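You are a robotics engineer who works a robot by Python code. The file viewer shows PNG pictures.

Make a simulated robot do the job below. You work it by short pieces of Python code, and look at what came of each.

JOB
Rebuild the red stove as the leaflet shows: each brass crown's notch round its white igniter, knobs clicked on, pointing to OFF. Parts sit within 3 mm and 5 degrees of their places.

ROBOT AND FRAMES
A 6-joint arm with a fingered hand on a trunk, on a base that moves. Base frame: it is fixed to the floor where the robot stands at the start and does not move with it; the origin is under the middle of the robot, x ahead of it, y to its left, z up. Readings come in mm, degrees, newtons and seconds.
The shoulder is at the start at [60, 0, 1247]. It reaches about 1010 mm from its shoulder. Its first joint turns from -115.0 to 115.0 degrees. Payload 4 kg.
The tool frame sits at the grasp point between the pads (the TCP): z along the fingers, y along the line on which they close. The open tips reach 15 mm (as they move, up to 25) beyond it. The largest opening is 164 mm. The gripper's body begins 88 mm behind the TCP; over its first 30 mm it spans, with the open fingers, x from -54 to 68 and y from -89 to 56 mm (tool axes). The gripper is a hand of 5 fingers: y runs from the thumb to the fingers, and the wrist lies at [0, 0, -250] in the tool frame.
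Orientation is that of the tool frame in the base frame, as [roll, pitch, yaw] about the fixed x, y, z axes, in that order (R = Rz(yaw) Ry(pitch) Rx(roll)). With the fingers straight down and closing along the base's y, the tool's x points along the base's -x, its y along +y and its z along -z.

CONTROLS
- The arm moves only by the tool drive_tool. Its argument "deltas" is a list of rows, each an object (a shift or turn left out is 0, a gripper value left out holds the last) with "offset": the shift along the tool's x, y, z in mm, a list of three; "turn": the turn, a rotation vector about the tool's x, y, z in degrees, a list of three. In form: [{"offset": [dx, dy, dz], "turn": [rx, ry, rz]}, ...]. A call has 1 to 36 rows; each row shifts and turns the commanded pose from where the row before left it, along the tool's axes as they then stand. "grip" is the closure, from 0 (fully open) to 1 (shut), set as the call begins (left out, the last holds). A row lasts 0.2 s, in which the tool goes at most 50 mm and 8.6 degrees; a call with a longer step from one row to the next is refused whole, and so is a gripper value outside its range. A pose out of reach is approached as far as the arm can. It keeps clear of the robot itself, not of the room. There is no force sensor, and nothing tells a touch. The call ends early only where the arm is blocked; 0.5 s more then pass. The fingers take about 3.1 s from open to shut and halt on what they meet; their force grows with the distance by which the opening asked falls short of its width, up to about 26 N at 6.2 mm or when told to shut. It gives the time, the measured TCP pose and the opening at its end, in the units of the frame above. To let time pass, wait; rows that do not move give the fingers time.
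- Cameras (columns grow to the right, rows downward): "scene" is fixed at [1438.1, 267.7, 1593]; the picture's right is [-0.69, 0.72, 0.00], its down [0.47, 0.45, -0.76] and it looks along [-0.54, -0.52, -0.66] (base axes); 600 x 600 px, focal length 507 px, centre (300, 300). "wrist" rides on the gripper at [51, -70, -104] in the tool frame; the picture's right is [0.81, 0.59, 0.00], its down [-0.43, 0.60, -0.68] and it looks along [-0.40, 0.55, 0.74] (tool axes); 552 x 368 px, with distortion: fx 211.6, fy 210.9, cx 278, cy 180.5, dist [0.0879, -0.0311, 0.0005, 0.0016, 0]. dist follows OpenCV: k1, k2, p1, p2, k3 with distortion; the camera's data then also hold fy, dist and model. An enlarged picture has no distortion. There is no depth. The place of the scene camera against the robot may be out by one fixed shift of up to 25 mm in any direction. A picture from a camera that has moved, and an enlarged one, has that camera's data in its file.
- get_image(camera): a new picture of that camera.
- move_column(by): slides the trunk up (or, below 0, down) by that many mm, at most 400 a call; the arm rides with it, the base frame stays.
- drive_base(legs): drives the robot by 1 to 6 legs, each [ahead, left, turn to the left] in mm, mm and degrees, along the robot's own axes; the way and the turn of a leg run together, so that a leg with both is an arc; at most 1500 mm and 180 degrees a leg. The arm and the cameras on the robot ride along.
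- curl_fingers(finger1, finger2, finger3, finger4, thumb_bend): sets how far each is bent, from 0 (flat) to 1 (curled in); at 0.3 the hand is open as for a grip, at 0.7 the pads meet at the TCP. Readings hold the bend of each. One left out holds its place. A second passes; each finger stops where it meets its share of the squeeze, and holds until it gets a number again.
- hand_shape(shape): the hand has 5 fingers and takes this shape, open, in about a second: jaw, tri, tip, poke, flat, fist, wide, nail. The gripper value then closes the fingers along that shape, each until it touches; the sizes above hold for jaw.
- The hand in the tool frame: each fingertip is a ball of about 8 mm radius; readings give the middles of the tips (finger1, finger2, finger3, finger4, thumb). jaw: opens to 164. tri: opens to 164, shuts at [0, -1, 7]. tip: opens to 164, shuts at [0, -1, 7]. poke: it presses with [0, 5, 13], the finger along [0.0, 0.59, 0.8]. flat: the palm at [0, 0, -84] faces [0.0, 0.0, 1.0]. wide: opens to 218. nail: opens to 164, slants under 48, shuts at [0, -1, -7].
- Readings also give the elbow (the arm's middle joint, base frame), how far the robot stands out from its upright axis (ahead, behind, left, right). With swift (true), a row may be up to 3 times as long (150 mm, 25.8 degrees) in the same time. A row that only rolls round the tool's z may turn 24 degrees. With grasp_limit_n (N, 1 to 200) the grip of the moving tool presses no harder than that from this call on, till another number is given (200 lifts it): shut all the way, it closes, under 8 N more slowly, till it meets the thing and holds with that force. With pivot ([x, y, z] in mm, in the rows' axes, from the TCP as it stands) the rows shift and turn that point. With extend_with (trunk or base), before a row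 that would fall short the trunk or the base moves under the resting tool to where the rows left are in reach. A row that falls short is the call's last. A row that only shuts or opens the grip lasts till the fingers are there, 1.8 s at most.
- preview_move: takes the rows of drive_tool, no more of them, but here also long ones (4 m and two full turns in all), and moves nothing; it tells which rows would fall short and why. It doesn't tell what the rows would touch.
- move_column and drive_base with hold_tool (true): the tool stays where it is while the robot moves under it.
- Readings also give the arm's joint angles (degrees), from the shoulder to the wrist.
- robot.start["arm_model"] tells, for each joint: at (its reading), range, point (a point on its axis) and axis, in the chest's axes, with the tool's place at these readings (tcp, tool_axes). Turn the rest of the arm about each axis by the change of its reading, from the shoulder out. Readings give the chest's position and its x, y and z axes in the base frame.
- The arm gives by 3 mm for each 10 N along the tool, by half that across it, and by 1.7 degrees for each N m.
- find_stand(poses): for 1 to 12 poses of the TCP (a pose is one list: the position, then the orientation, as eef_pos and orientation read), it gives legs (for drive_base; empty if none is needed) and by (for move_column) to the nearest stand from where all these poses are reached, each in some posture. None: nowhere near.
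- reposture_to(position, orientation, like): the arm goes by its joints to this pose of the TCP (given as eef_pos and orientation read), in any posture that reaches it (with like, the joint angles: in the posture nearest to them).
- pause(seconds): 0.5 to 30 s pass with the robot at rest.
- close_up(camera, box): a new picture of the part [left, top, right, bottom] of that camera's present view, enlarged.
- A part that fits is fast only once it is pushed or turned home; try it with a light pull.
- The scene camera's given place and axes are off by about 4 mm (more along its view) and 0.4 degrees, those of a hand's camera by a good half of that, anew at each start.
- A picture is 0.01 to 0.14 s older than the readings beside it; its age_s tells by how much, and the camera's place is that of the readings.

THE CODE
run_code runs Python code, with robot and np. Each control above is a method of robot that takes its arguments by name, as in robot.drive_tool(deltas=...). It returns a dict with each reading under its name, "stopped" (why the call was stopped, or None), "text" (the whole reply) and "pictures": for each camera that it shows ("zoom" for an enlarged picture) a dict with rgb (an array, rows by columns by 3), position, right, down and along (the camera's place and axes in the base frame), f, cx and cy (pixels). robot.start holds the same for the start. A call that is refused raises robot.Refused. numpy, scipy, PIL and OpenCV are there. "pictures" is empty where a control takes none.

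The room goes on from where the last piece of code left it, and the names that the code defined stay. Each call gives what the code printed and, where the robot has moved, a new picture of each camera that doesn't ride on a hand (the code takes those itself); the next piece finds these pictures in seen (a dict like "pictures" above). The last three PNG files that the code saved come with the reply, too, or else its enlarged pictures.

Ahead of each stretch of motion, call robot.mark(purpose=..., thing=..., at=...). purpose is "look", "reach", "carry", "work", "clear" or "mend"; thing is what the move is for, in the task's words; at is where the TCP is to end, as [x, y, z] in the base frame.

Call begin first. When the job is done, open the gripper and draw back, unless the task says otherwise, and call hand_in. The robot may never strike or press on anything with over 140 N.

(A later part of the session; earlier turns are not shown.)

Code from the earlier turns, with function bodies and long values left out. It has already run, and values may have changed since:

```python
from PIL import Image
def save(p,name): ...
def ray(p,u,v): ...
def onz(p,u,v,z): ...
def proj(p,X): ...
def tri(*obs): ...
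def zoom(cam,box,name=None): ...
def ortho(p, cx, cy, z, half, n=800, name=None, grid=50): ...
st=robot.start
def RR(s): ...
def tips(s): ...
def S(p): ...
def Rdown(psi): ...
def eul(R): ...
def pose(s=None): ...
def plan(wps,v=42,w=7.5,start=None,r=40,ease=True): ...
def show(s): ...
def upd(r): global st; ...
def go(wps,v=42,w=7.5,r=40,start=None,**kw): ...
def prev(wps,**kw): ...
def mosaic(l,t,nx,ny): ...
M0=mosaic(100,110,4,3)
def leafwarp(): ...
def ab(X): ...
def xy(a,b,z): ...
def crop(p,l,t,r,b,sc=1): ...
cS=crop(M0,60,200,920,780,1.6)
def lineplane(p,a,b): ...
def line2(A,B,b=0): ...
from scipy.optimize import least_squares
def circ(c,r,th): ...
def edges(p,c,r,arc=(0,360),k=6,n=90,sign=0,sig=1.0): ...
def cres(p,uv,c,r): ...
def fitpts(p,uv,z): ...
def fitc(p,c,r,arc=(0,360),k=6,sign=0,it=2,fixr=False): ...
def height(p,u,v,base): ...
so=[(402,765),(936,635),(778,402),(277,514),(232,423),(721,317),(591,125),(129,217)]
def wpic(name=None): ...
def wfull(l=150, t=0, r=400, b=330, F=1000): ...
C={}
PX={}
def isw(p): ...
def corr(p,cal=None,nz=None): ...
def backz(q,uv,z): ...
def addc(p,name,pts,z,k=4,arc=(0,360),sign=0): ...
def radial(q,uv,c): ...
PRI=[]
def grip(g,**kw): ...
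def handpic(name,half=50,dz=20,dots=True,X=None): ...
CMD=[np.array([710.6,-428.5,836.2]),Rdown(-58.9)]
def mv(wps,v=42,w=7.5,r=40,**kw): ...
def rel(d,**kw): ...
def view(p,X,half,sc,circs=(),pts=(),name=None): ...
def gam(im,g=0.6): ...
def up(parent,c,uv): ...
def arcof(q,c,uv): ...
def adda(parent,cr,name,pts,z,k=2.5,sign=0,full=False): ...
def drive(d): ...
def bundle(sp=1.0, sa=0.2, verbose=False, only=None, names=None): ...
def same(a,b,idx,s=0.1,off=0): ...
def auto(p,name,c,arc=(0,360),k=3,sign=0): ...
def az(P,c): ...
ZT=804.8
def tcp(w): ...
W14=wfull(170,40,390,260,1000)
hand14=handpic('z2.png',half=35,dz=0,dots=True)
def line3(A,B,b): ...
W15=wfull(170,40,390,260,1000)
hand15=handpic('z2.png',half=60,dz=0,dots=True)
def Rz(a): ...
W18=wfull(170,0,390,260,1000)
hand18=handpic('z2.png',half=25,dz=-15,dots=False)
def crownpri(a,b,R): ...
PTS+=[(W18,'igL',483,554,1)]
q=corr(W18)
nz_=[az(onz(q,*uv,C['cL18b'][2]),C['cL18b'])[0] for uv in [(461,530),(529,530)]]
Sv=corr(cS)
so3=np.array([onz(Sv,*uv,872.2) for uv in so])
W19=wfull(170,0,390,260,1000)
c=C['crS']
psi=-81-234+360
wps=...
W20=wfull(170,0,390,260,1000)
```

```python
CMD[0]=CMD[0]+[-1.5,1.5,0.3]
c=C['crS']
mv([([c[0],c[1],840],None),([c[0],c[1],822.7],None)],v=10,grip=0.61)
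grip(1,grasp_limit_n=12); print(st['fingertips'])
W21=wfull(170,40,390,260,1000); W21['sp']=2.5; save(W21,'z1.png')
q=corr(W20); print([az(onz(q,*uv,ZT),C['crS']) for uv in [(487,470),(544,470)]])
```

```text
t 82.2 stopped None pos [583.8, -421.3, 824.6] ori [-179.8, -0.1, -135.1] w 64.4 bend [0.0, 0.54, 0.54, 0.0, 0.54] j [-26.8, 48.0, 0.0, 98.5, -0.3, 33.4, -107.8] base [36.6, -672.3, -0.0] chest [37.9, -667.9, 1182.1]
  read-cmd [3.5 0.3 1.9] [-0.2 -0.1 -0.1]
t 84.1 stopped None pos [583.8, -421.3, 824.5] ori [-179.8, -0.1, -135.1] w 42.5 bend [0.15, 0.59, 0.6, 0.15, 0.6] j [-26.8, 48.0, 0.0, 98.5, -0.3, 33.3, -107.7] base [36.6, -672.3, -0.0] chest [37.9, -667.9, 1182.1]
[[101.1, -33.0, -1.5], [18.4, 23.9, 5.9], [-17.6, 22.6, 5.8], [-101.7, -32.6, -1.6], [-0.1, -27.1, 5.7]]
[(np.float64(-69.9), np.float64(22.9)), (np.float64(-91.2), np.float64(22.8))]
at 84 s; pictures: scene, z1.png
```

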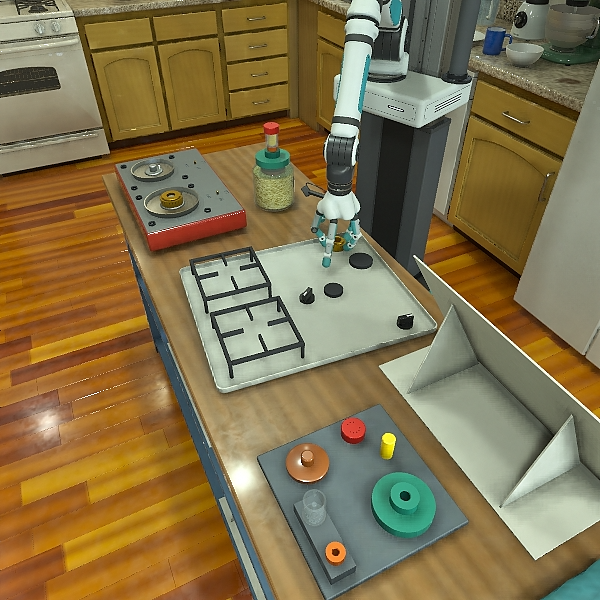

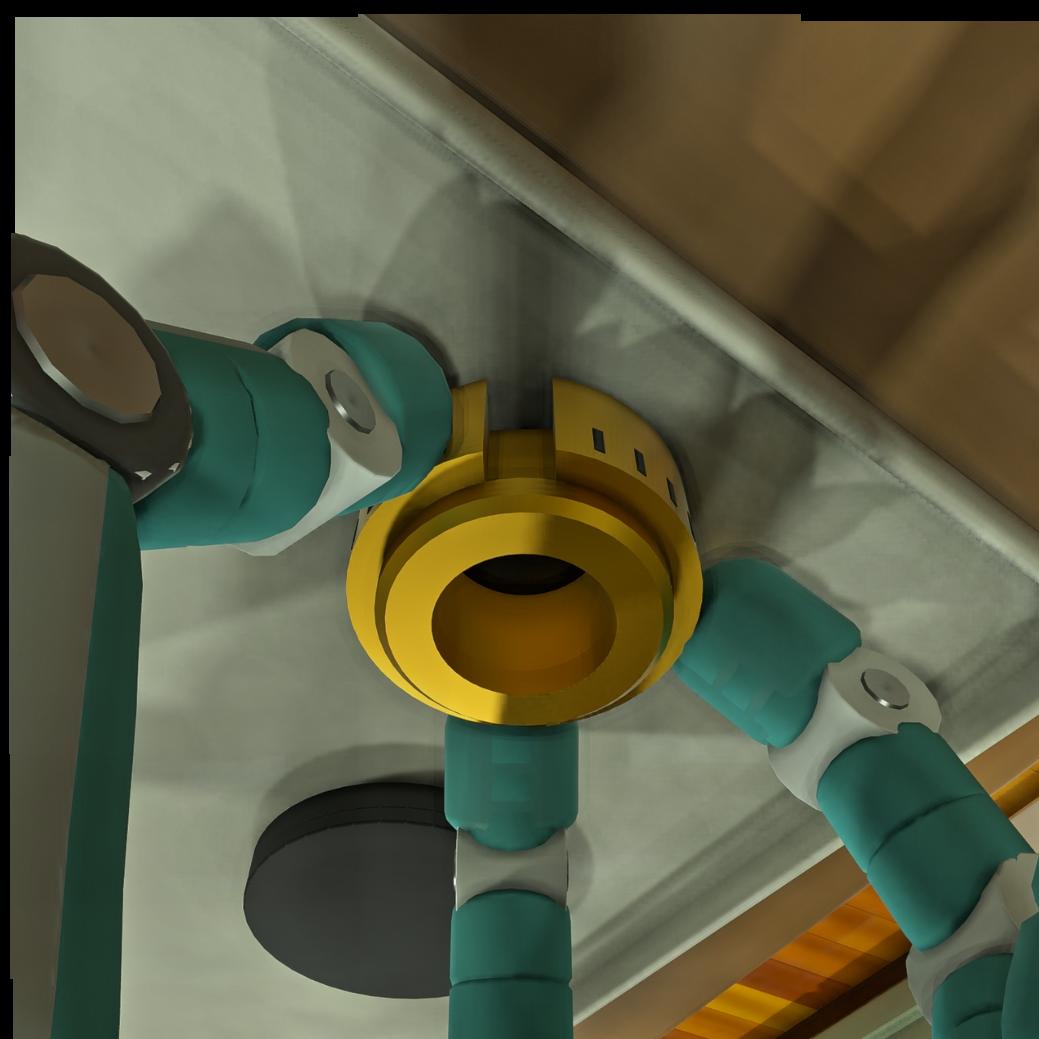

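```python
c=C['postS']
robot.mark(purpose='carry',thing='small brass crown',at=[c[0],c[1],892])
wps=[([CMD[0][0],CMD[0][1],925],None),([760,-680,955],Rdown(-20)),([c[0],c[1]+20,950],Rdown(-74.4-1)),([c[0],c[1],914],None)]
mv(wps,v=38,r=60); print(st['fingertips'])
W22=wfull(170,0,390,260,1000); W22['sp']=2.5; save(W22,'z1.png')
hand22=handpic('z2.png',half=25,dz=-20,dots=False);
```

```text
t 89.7 stopped None pos [732.5, -1022.3, 915.6] ori [179.8, 0.1, 104.7] w 41.9 bend [0.21, 0.59, 0.6, 0.17, 0.6] j [29.1, 66.2, 0.0, 46.9, 0.2, 66.6, -43.8] base [36.6, -672.3, -0.0] chest [38.3, -671.0, 1182.4]
  read-cmd [ 1.7 -1.   1.6] [-0.  -0.2  0.1]
[[93.8, -30.8, 4.0], [18.4, 23.9, 5.9], [-17.6, 22.4, 7.0], [-99.8, -32.2, 0.3], [-0.1, -27.1, 5.7]]
at 90 s; pictures: scene, z1.png, z2.png
```

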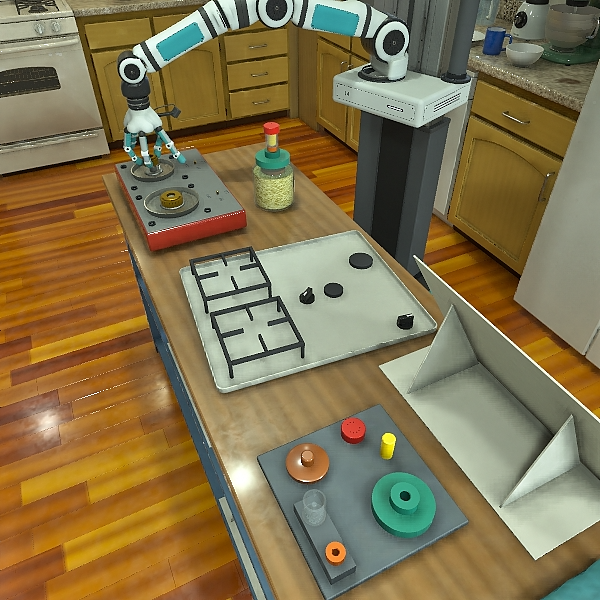

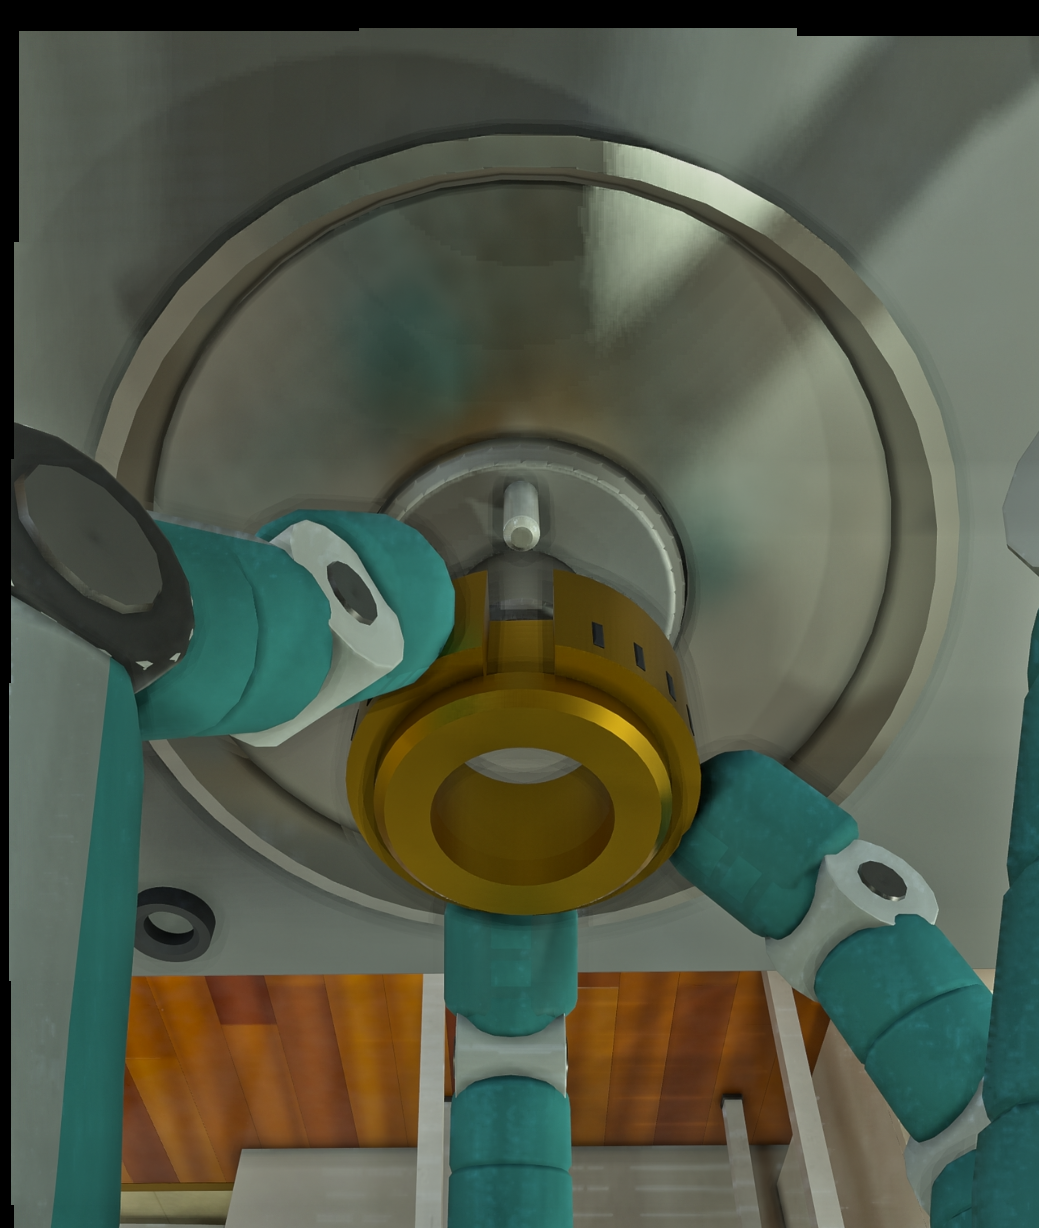

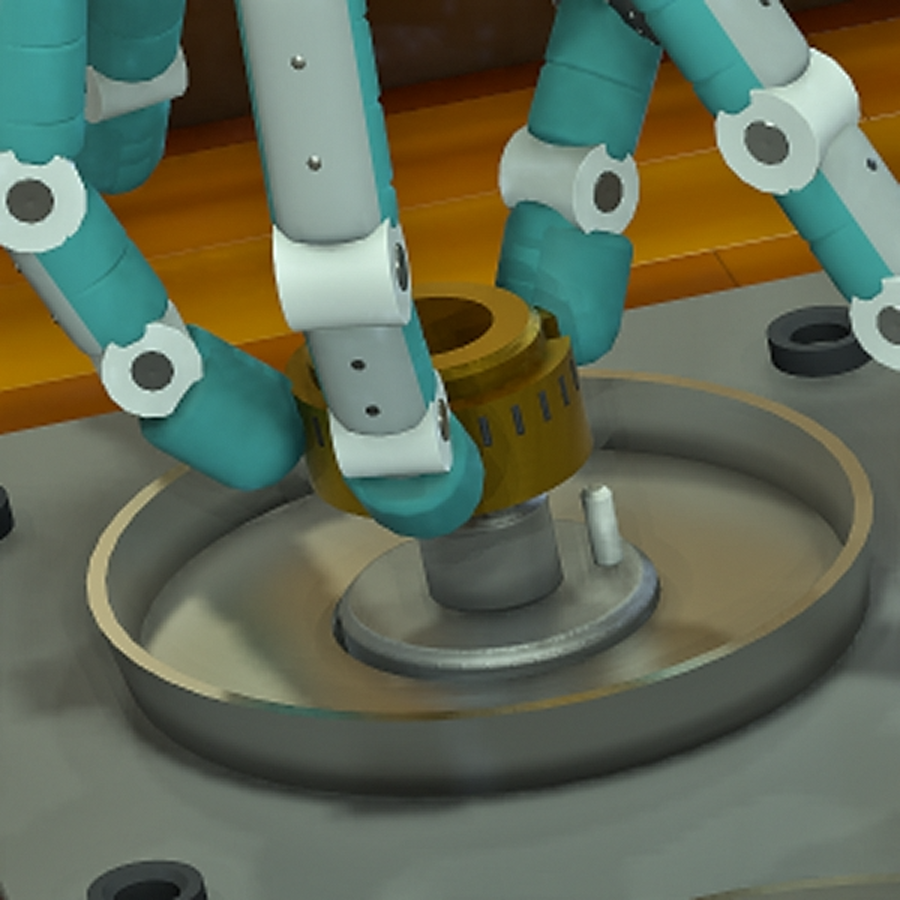

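```python
adda(W22,None,'cS22',[(430,817),(522,747),(615,817),(522,886)],920,k=2,full=True)
adda(W22,None,'cS22b',[(556,570),(600,585),(645,613),(672,650)],897.5,k=2)
adda(hand22,None,'cS22b',np.array([(488,512),(530,499),(570,477),(592,445)])/1.5,897.5,k=1.5)
adda(hand22,None,'cS22',np.array([(425,297),(465,297),(493,320),(475,343),(435,354)])/1.5,920,k=1.5)
PTS+=[(W22,'igS',521,537,1)]
crownpri('cS22','cS22b',23)
bundle(only=[W22],names=['postS','discSb','discS']); print(tcp(W22)[0],CMD[0])
q=corr(W22); nz_=[az(onz(q,*uv,C['cS22b'][2]),C['cS22b'])[0] for uv in [(488,570),(554,569)]]; print(nz_,np.mean(nz_),az(PX['igS'],C['postS']))
```

```text
cS22 [  735.3 -1021.7   920. ] 11.65 90 0.52
cS22b [  735.3 -1021.5   897.5] 23.39 90 0.11
cS22b [  734.6 -1022.4   897.5] 24.09 90 0.07
cS22 [  733.9 -1021.7   920. ] 11.09 90 0.19
  postS s 0.51;  discS s 0.21;  discSb s 0.13;  postS w 0.69;  discS w 0.42;  postS w 0.34;  cS22 w 0.53;  cS22b w 0.23;  cS22b s 0.24;  cS22 s 0.48;  igS w [-0.8  0.7];  igS s [-0.6 -0. ];  igS w [ 0.9 -0.6];  igS w [-0.  -0.2];
nz [-1.35 -0.83 -0.44 -0.12  0.04 -0.01]
postS [  730.8  -1021.32   888.61    11.04]
discS [  730.78 -1021.29   871.42    25.96]
discSb [  730.77 -1021.29   866.35    25.96]
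cS22 [  733.96 -1022.77   919.55    11.65]
cS22b [  733.74 -1022.27   896.95    23.03]
igS [  712.88 -1014.74   886.43]
[  731.1 -1023.4   915.2] [  730.8 -1021.3   914. ]
[np.float64(170.9), np.float64(149.7)] 160.3 (np.float64(159.9), np.float64(19.1))
at 90 s; pictures: none, as the robot has not moved
```

```python
mv([(CMD[0]+[-3.0,1.0,-4],None),(CMD[0]+[-3.0,1.0,-23.8],None)],v=3.5,r=1)
W23=wfull(170,0,390,260,1000); W23['sp']=2.5; save(W23,'z1.png')
hand23=handpic('z2.png',half=25,dz=-10,dots=False); print(st['fingertips'])
```

```text
t 91.7 stopped None pos [729.5, -1020.3, 892.3] ori [179.8, 0.1, 104.7] w 41.4 bend [0.21, 0.59, 0.6, 0.17, 0.6] j [29.1, 67.4, 0.0, 48.0, 0.1, 64.3, -43.7] base [36.6, -672.3, -0.0] chest [38.1, -671.1, 1182.4]
  read-cmd [1.7 0.  2.1] [-0.  -0.2  0.1]
[[93.8, -30.8, 4.0], [18.4, 23.9, 5.9], [-17.6, 22.4, 7.0], [-99.8, -32.2, 0.3], [-0.1, -27.1, 5.7]]
at 92 s; pictures: scene, z1.png, z2.png
```

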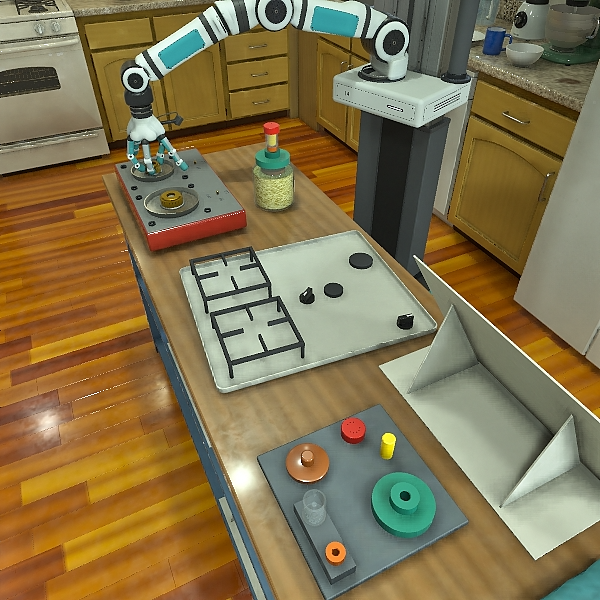

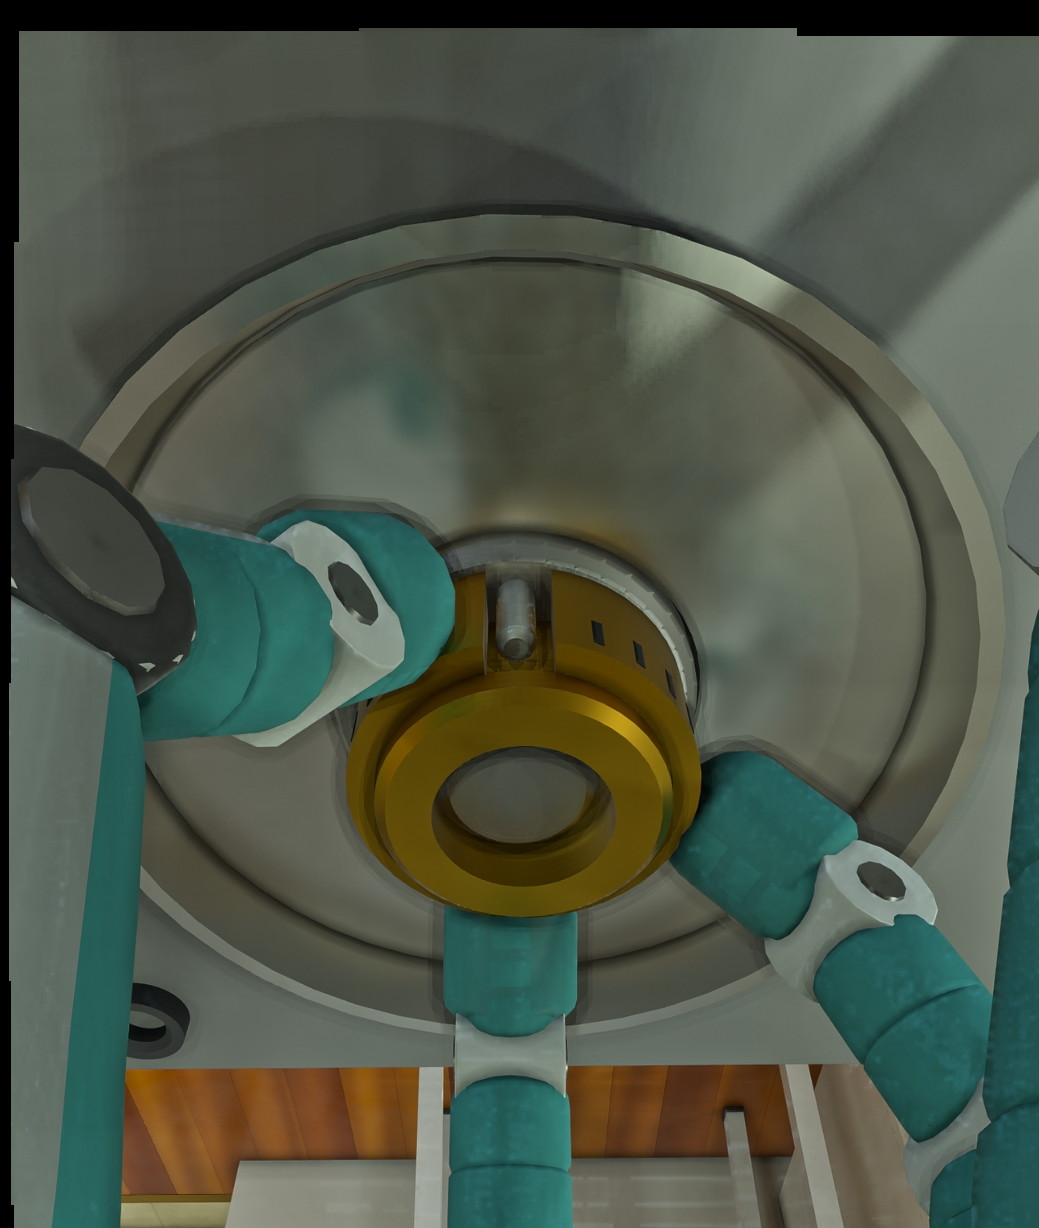

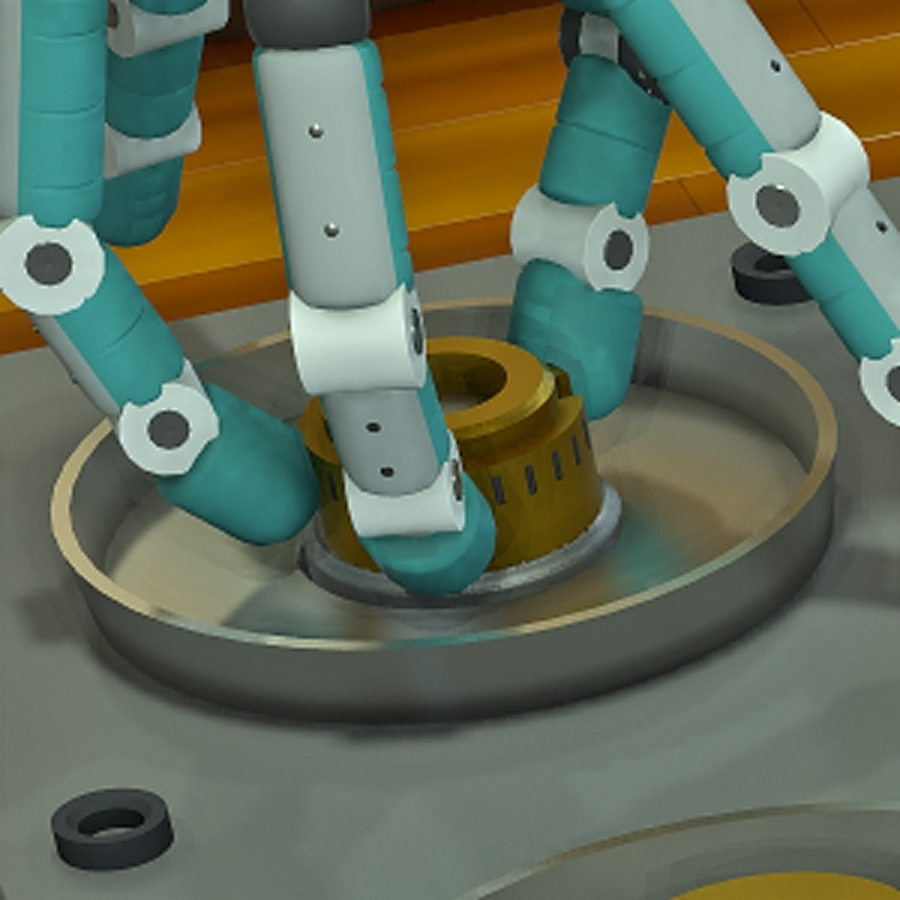

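```python
def sph(obs,x0):
    rays=[ray(corr(p),u,v) for p,uvs in obs for u,v in uvs]
    f=lambda x:[np.linalg.norm(np.cross(x[:3]-o,d))-x[3] for o,d in rays]
    s=least_squares(f,x0); return s.x,np.abs(s.fun).max()
tp,Rt=tcp(W14); f2=tp+Rt@np.array(W14['st']['fingertips'][1])
x,e=sph([(W14,[(819,672),(826,645),(850,622),(880,609),(915,609)]),(hand14,np.array([(110,463),(145,477),(180,464),(200,438),(203,420)])/1.5)],np.r_[f2,10])
print(x,e,'reported',f2,'tool',Rt.T@(x[:3]-tp),W14['st']['fingertips'][1])
tp,Rt=tcp(W15); f3=tp+Rt@np.array(W15['st']['fingertips'][2])
x,e=sph([(W15,[(453,792),(480,771),(510,765),(540,771),(568,792)]),(hand15,np.array([(408,378),(420,391),(438,395),(456,390),(466,376)])/1.5)],np.r_[f3,10])
print(x,e,'reported',f3,'tool',Rt.T@(x[:3]-tp),W15['st']['fingertips'][2])
_,a=view(M0,C['capL'][:3]-[0,0,4],90,5,circs=[[*C['capL'][:2],ZT,30],C['capL']])
_,b=view(M0,C['capS'][:3]-[0,0,4],75,6,circs=[[*C['capS'][:2],ZT,23],C['capS']])
Image.fromarray(gam(np.hstack([a,b]),.6)).save('z1.png')
```

```text
[ 661.6 -290.8  825.    10.4] 0.3669449269572276 reported [ 658.2 -289.2  825.2] tool [35.8 45.8  5.9] [32.2, 44.8, 5.7]
[ 592.2 -263.8  835.4   10.9] 0.73161601007061 reported [ 589.  -265.1  830.1] tool [-26.2  37.8   1.6] [-29.0, 39.7, 6.9]
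at 92 s; pictures: z1.png
```

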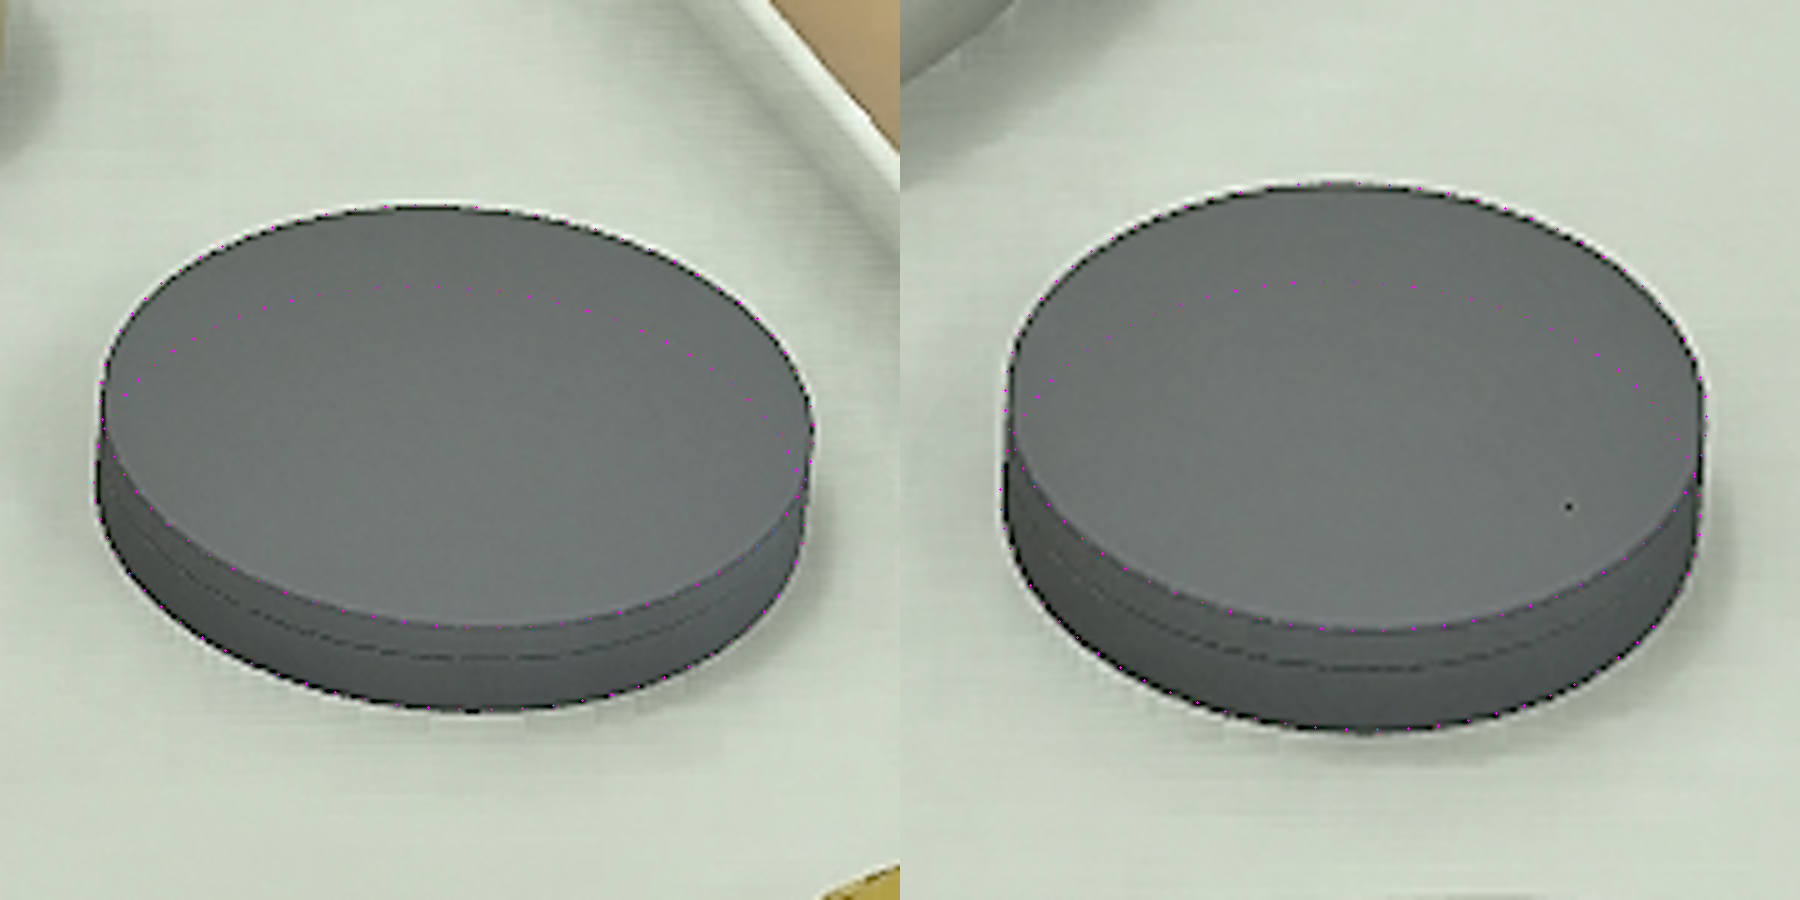

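```python
robot.mark(purpose='clear',thing='small brass crown',at=[CMD[0][0],CMD[0][1],950])
grip(0.54)
CMD[0]=CMD[0]+[0.5,-1,1.2]
c=C['capL']
robot.mark(purpose='reach',thing='large burner cap',at=[c[0],c[1],820])
wps=[([CMD[0][0],CMD[0][1],955],None),([765,-680,955],Rdown(-62)),([c[0]+10,c[1]-18,900],Rdown(-50)),([c[0],c[1],842],None)]
mv(wps,r=60); print(st['fingertips'])
W24=wfull(170,0,390,260,1000); W24['sp']=2.5; save(W24,'z1.png')
pS=handpic('z3.png',half=25,dots=False,X=[731,-1021,880])
```

```text
t 93.6 stopped None pos [731.0, -1019.9, 891.1] ori [179.8, 0.1, 104.7] w 76.2 bend [0.02, 0.52, 0.52, 0.05, 0.51] j [29.1, 67.5, 0.0, 48.1, 0.2, 64.2, -43.8] base [36.6, -672.3, -0.0] chest [38.2, -671.1, 1182.4]
t 99.1 stopped None pos [592.6, -336.6, 841.1] ori [179.7, 0.2, 130.1] w 76.2 bend [0.0, 0.52, 0.52, 0.0, 0.51] j [-33.9, 51.4, 0.0, 87.6, -0.2, 40.5, -6.1] base [36.6, -672.3, -0.0] chest [37.2, -668.3, 1183.3]
  read-cmd [ 2.1 -2.  -0.9] [ 0.  -0.4  0.1]
[[111.6, -35.3, -9.5], [26.4, 36.6, 6.2], [-26.6, 36.9, 7.0], [-113.1, -36.7, -10.6], [-0.6, -46.4, 5.3]]
at 99 s; pictures: scene, z1.png, z3.png
```

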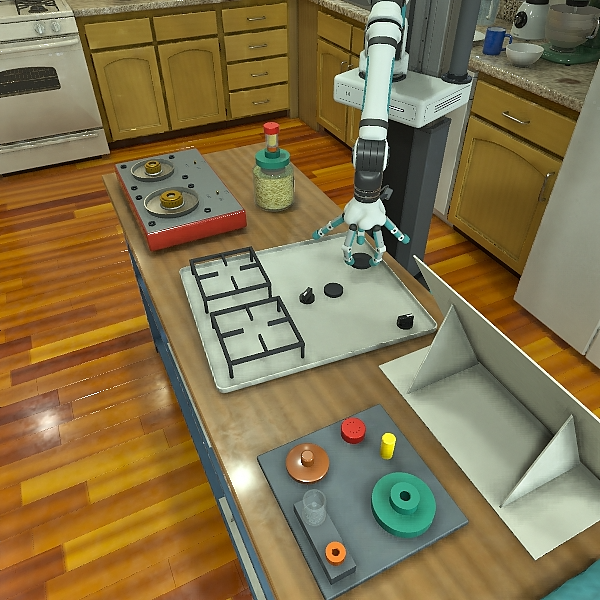

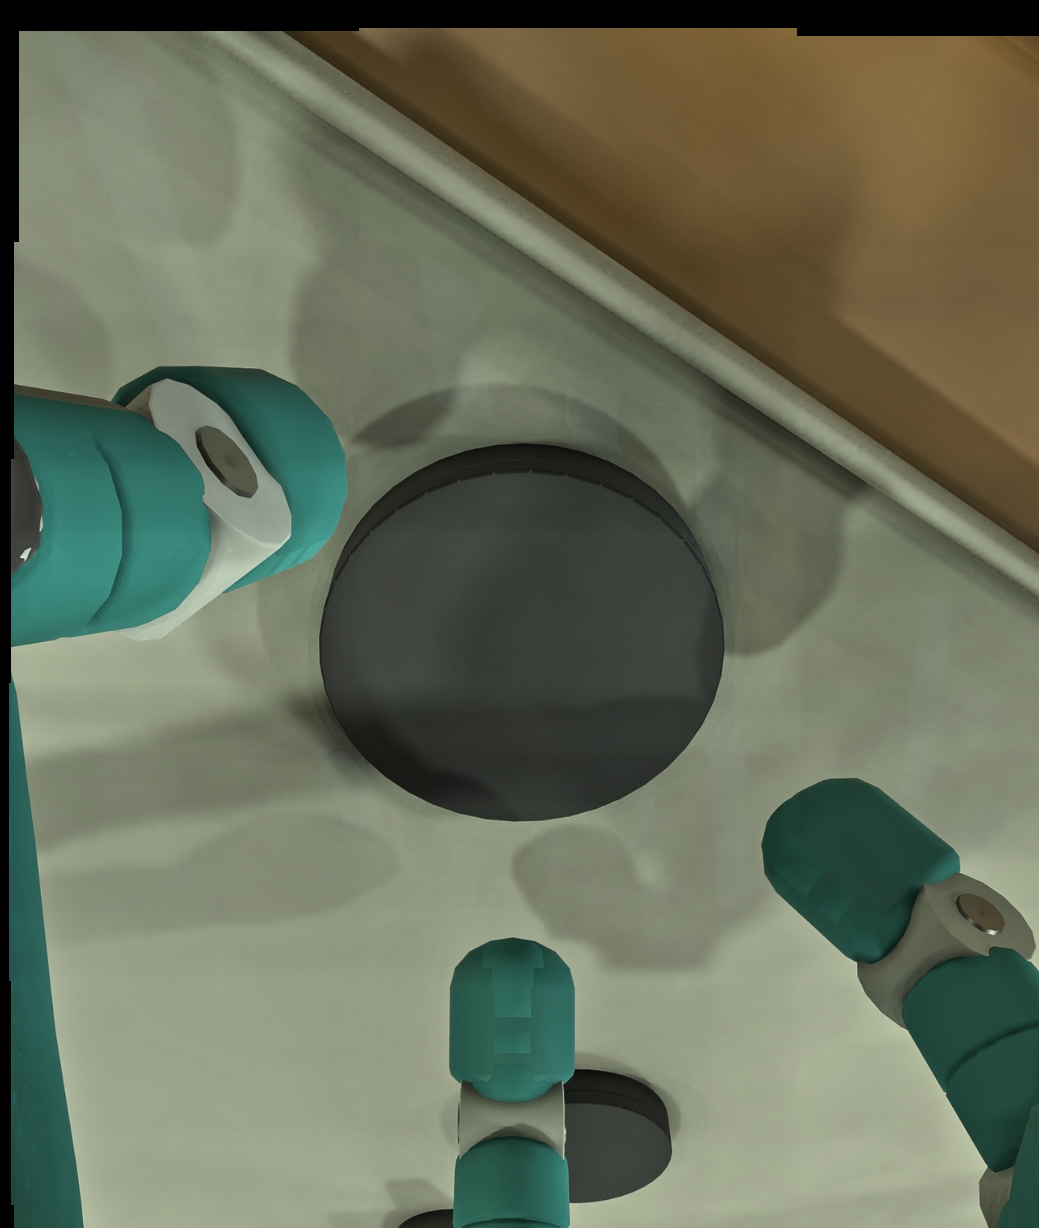

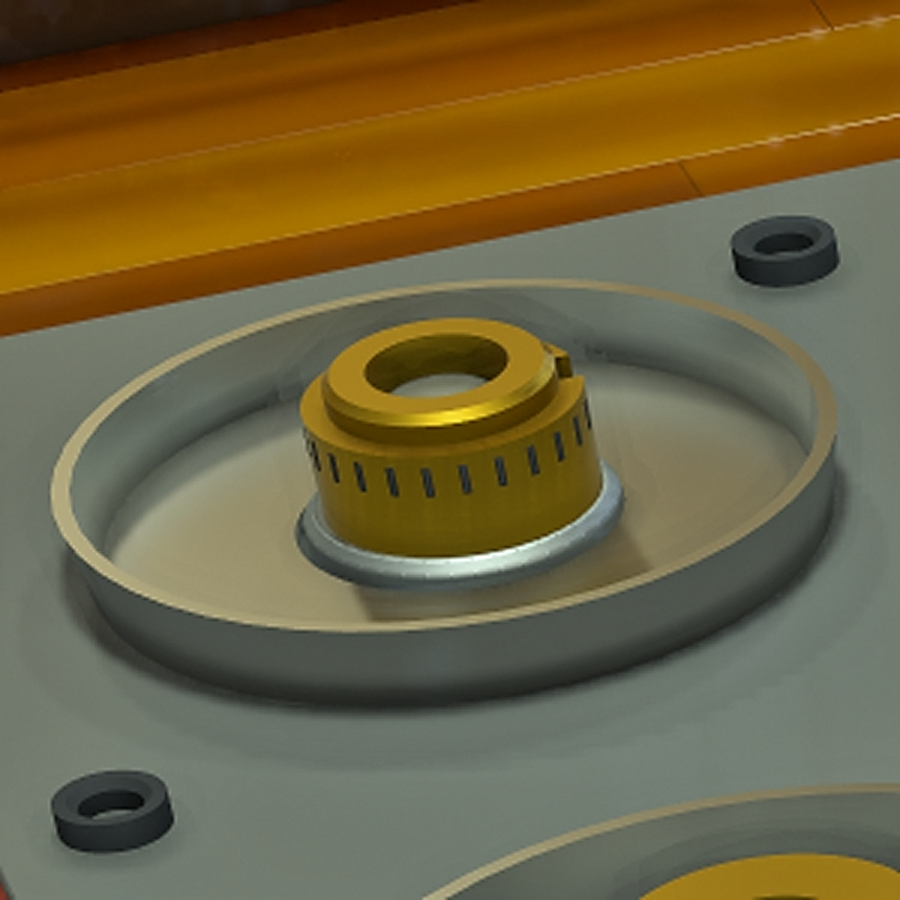

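```python
adda(W24,None,'capL',[(320,650),(380,770),(520,821),(665,770),(724,650)],813.3,k=2)
bundle(only=[W24]); t=tcp(W24)[0]; print(t,CMD[0])
CMD[0]=t.copy()
c=C['capL']
mv([([c[0],c[1],830],None),([c[0],c[1],819.5],None)],v=6,r=2); print(st['fingertips'])
W25=wfull(170,40,390,260,1000); W25['sp']=2.5
auto(W25,'capL',C['capL'],arc=(-60,80),k=25); bundle(only=[W25]); print(tcp(W25)[0],CMD[0])
save(W25,'z1.png'); handpic('z2.png',half=25,dz=-5,dots=False);
```

```text
capL [ 590.9 -335.3  813.3] 30.08 90 0.11
  capL s 0.15;  capL w 0.1;  capL w 0.12;  capL w 0.11;  capL w 0.18;
nz [-0.1   0.74 -0.4   0.01  0.02  0.01]
capL [ 590.52 -334.61  813.32   29.96]
[ 592.5 -335.8  840.7] [ 590.5 -334.6  842. ]
t 100.3 stopped None pos [589.7, -333.2, 819.8] ori [179.7, 0.2, 130.1] w 76.2 bend [0.0, 0.52, 0.52, 0.0, 0.51] j [-34.2, 53.8, 0.0, 86.8, -0.3, 38.9, -5.7] base [36.6, -672.3, -0.0] chest [37.3, -668.2, 1183.3]
  read-cmd [-0.8  1.4  0.3] [ 0.  -0.4  0.1]
[[111.6, -35.3, -9.5], [26.4, 36.6, 6.2], [-26.6, 36.9, 7.0], [-113.1, -36.7, -10.6], [-0.6, -46.4, 5.3]]
capL [ 589.9 -335.   813.3] 29.96 84 0.24
  capL s 0.15;  capL w 0.1;  capL w 0.12;  capL w 0.11;  capL w 0.19;  capL w 0.18;
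nz [ 0.4   0.32  0.18  0.   -0.01  0.  ]
capL [ 590.52 -334.61  813.32   29.96]
[ 590.1 -332.9  820. ] [ 590.5 -334.6  819.5]
at 100 s; pictures: scene, z1.png, z2.png
```

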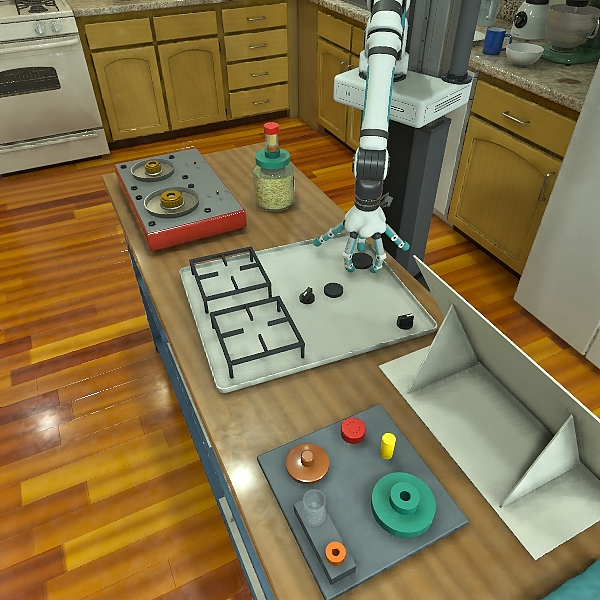

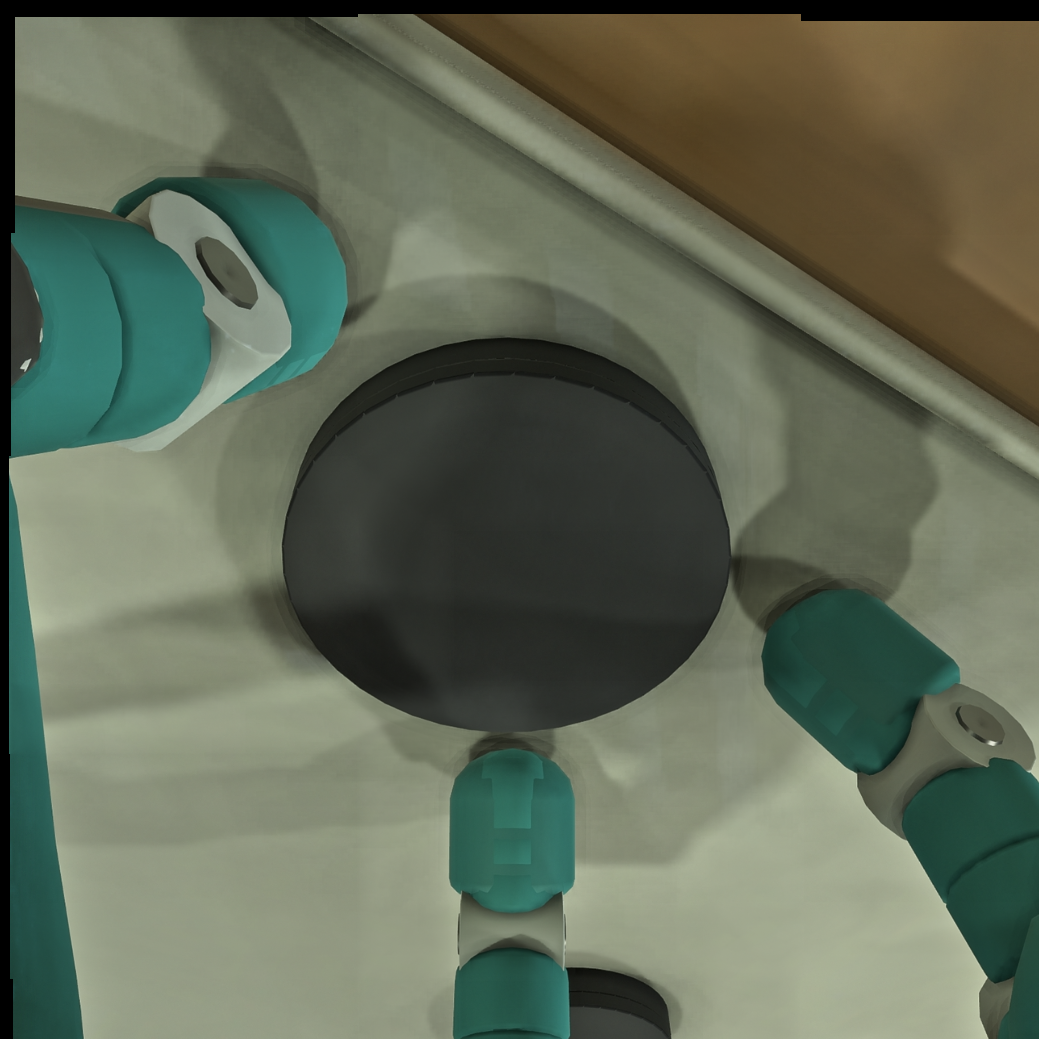

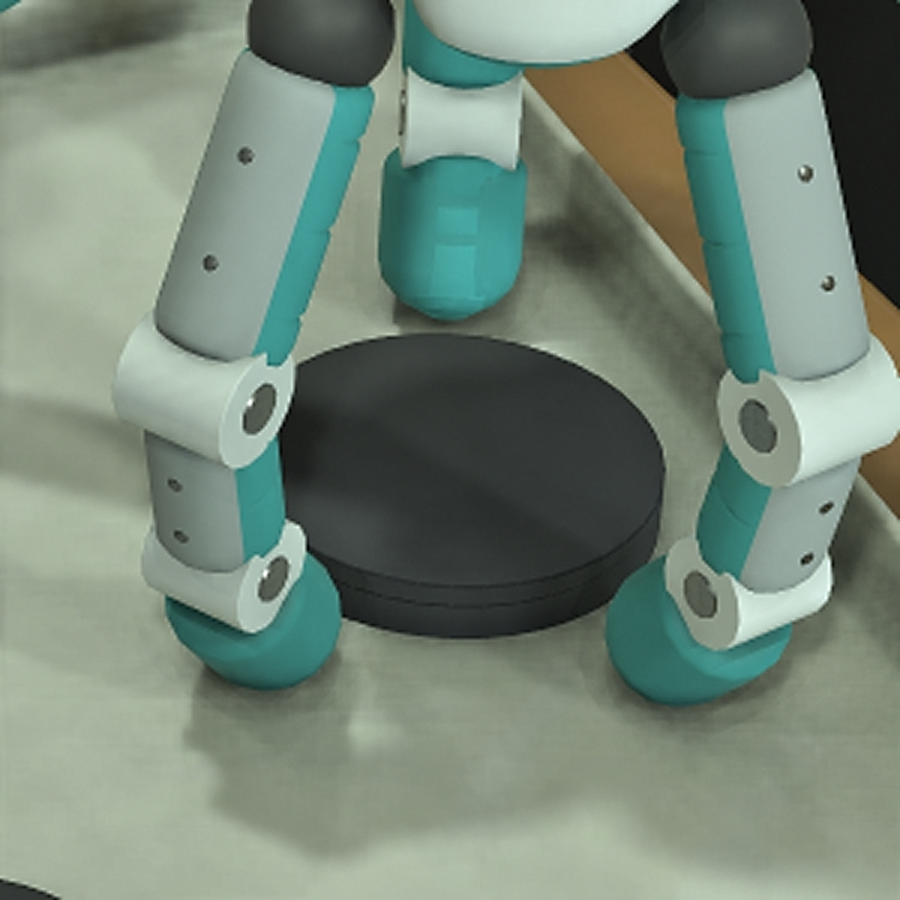

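```python
rel([0,-1,-1.6],v=4); print(st['fingertips'])
grip(1,grasp_limit_n=7); print(st['fingertips'])
handpic('z2.png',half=25,dz=-5,dots=False);
W26=wfull(170,40,390,260,1000); W26['sp']=2.5; save(W26,'z1.png')
```

```text
t 101.0 stopped None pos [588.7, -334.9, 819.2] ori [179.6, 0.1, 130.2] w 76.0 bend [0.0, 0.51, 0.52, 0.0, 0.51] j [-34.1, 53.8, 0.0, 87.0, -0.2, 38.6, -5.9] base [36.6, -672.3, -0.0] chest [37.0, -668.2, 1183.4]
  read-cmd [-1.8  0.7  1.3] [ 0.2 -0.4  0.2]
[[111.6, -35.3, -9.5], [28.1, 37.2, 6.1], [-26.0, 37.3, 5.6], [-113.1, -36.7, -10.6], [-0.6, -46.4, 5.3]]
t 101.7 stopped None pos [588.6, -334.9, 819.3] ori [179.7, 0.2, 130.2] w 66.7 bend [0.0, 0.53, 0.55, 0.0, 0.54] j [-34.1, 53.9, 0.0, 86.8, -0.1, 38.9, -5.9] base [36.6, -672.3, -0.0] chest [36.8, -668.4, 1183.3]
[[111.6, -35.3, -9.5], [25.1, 34.0, 6.4], [-22.3, 31.5, 6.5], [-113.1, -36.7, -10.6], [-0.3, -42.7, 6.8]]
at 102 s; pictures: scene, z2.png, z1.png
```

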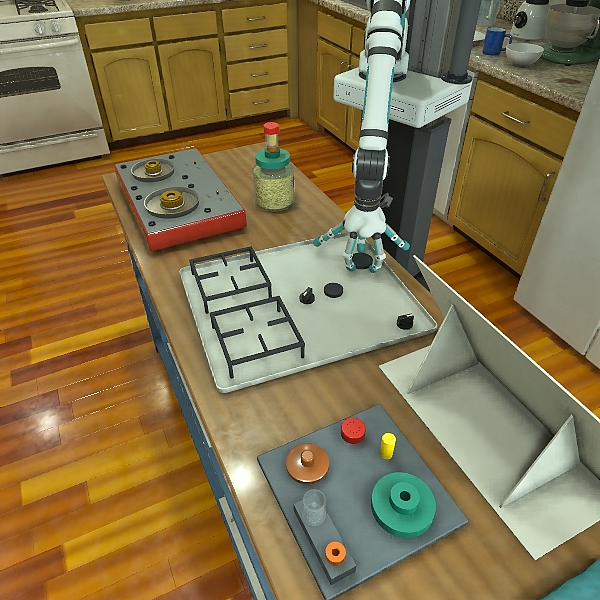

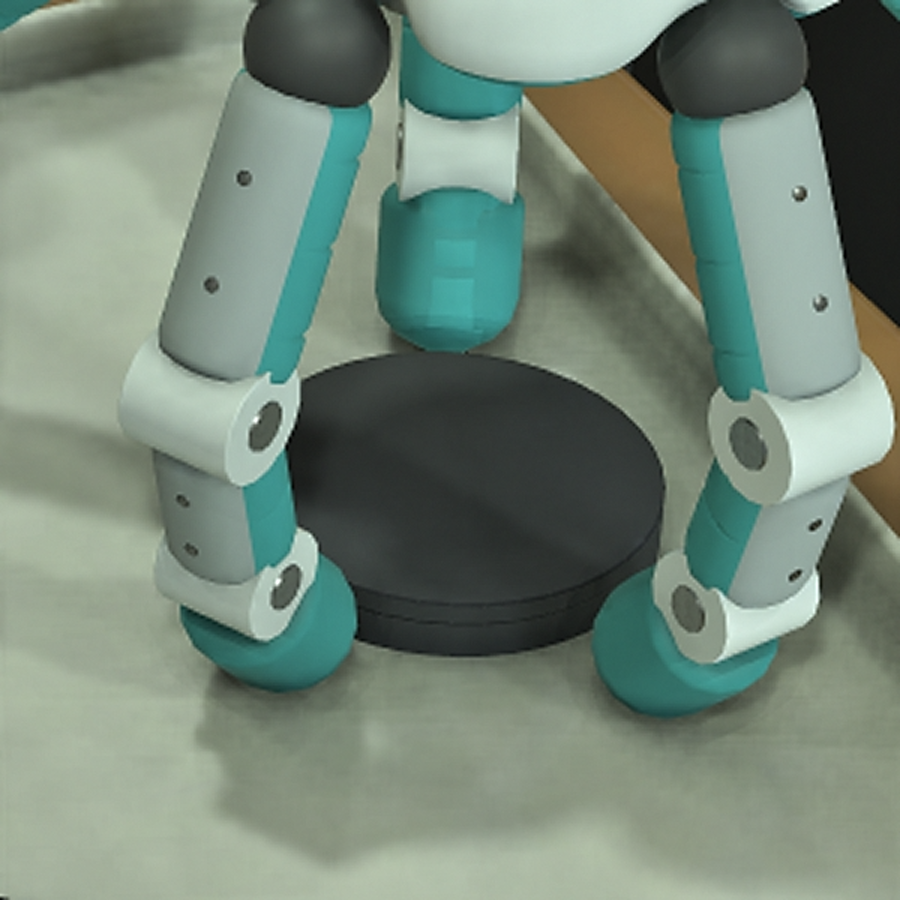

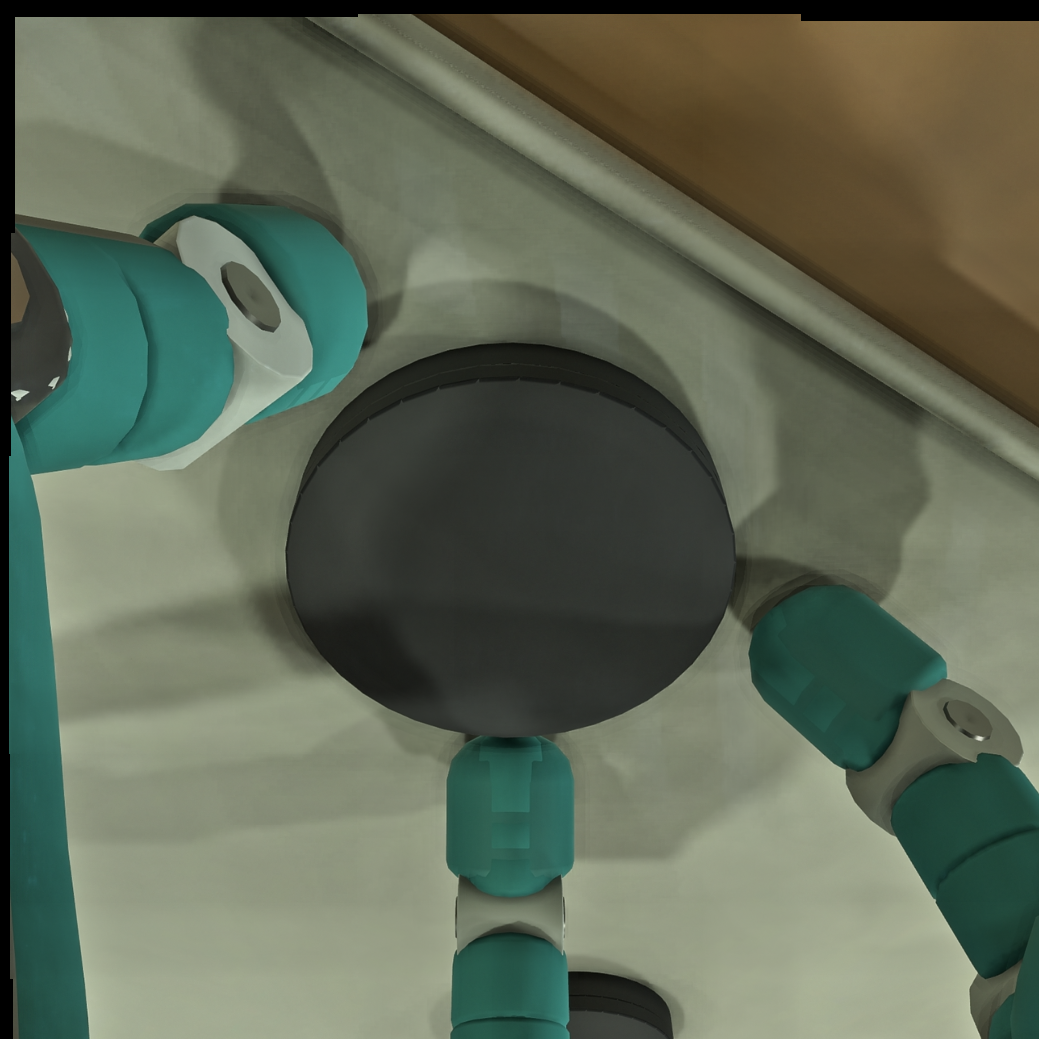

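```python
mv([(CMD[0]+[0,0,1.3],None)],v=0.45,grip=1,grasp_limit_n=10); print(st['fingertips'])
handpic('z2.png',half=25,dz=-5,dots=False);
W26=wfull(170,40,390,260,1000); W26['sp']=2.5; save(W26,'z1.png')
```

```text
t 103.0 stopped None pos [588.7, -335.4, 819.4] ori [179.9, 0.0, 130.2] w 54.4 bend [0.14, 0.56, 0.56, 0.12, 0.57] j [-34.0, 53.8, 0.0, 86.9, -0.1, 39.0, -6.0] base [36.6, -672.3, -0.0] chest [37.3, -668.2, 1183.2]
  read-cmd [-1.8  0.2  0.2] [ 0.1 -0.1  0.2]
[[102.8, -33.7, -1.8], [21.2, 29.1, 6.4], [-20.8, 29.4, 6.6], [-105.7, -33.9, -5.2], [0.3, -33.8, 7.2]]
at 103 s; pictures: scene, z2.png, z1.png
```

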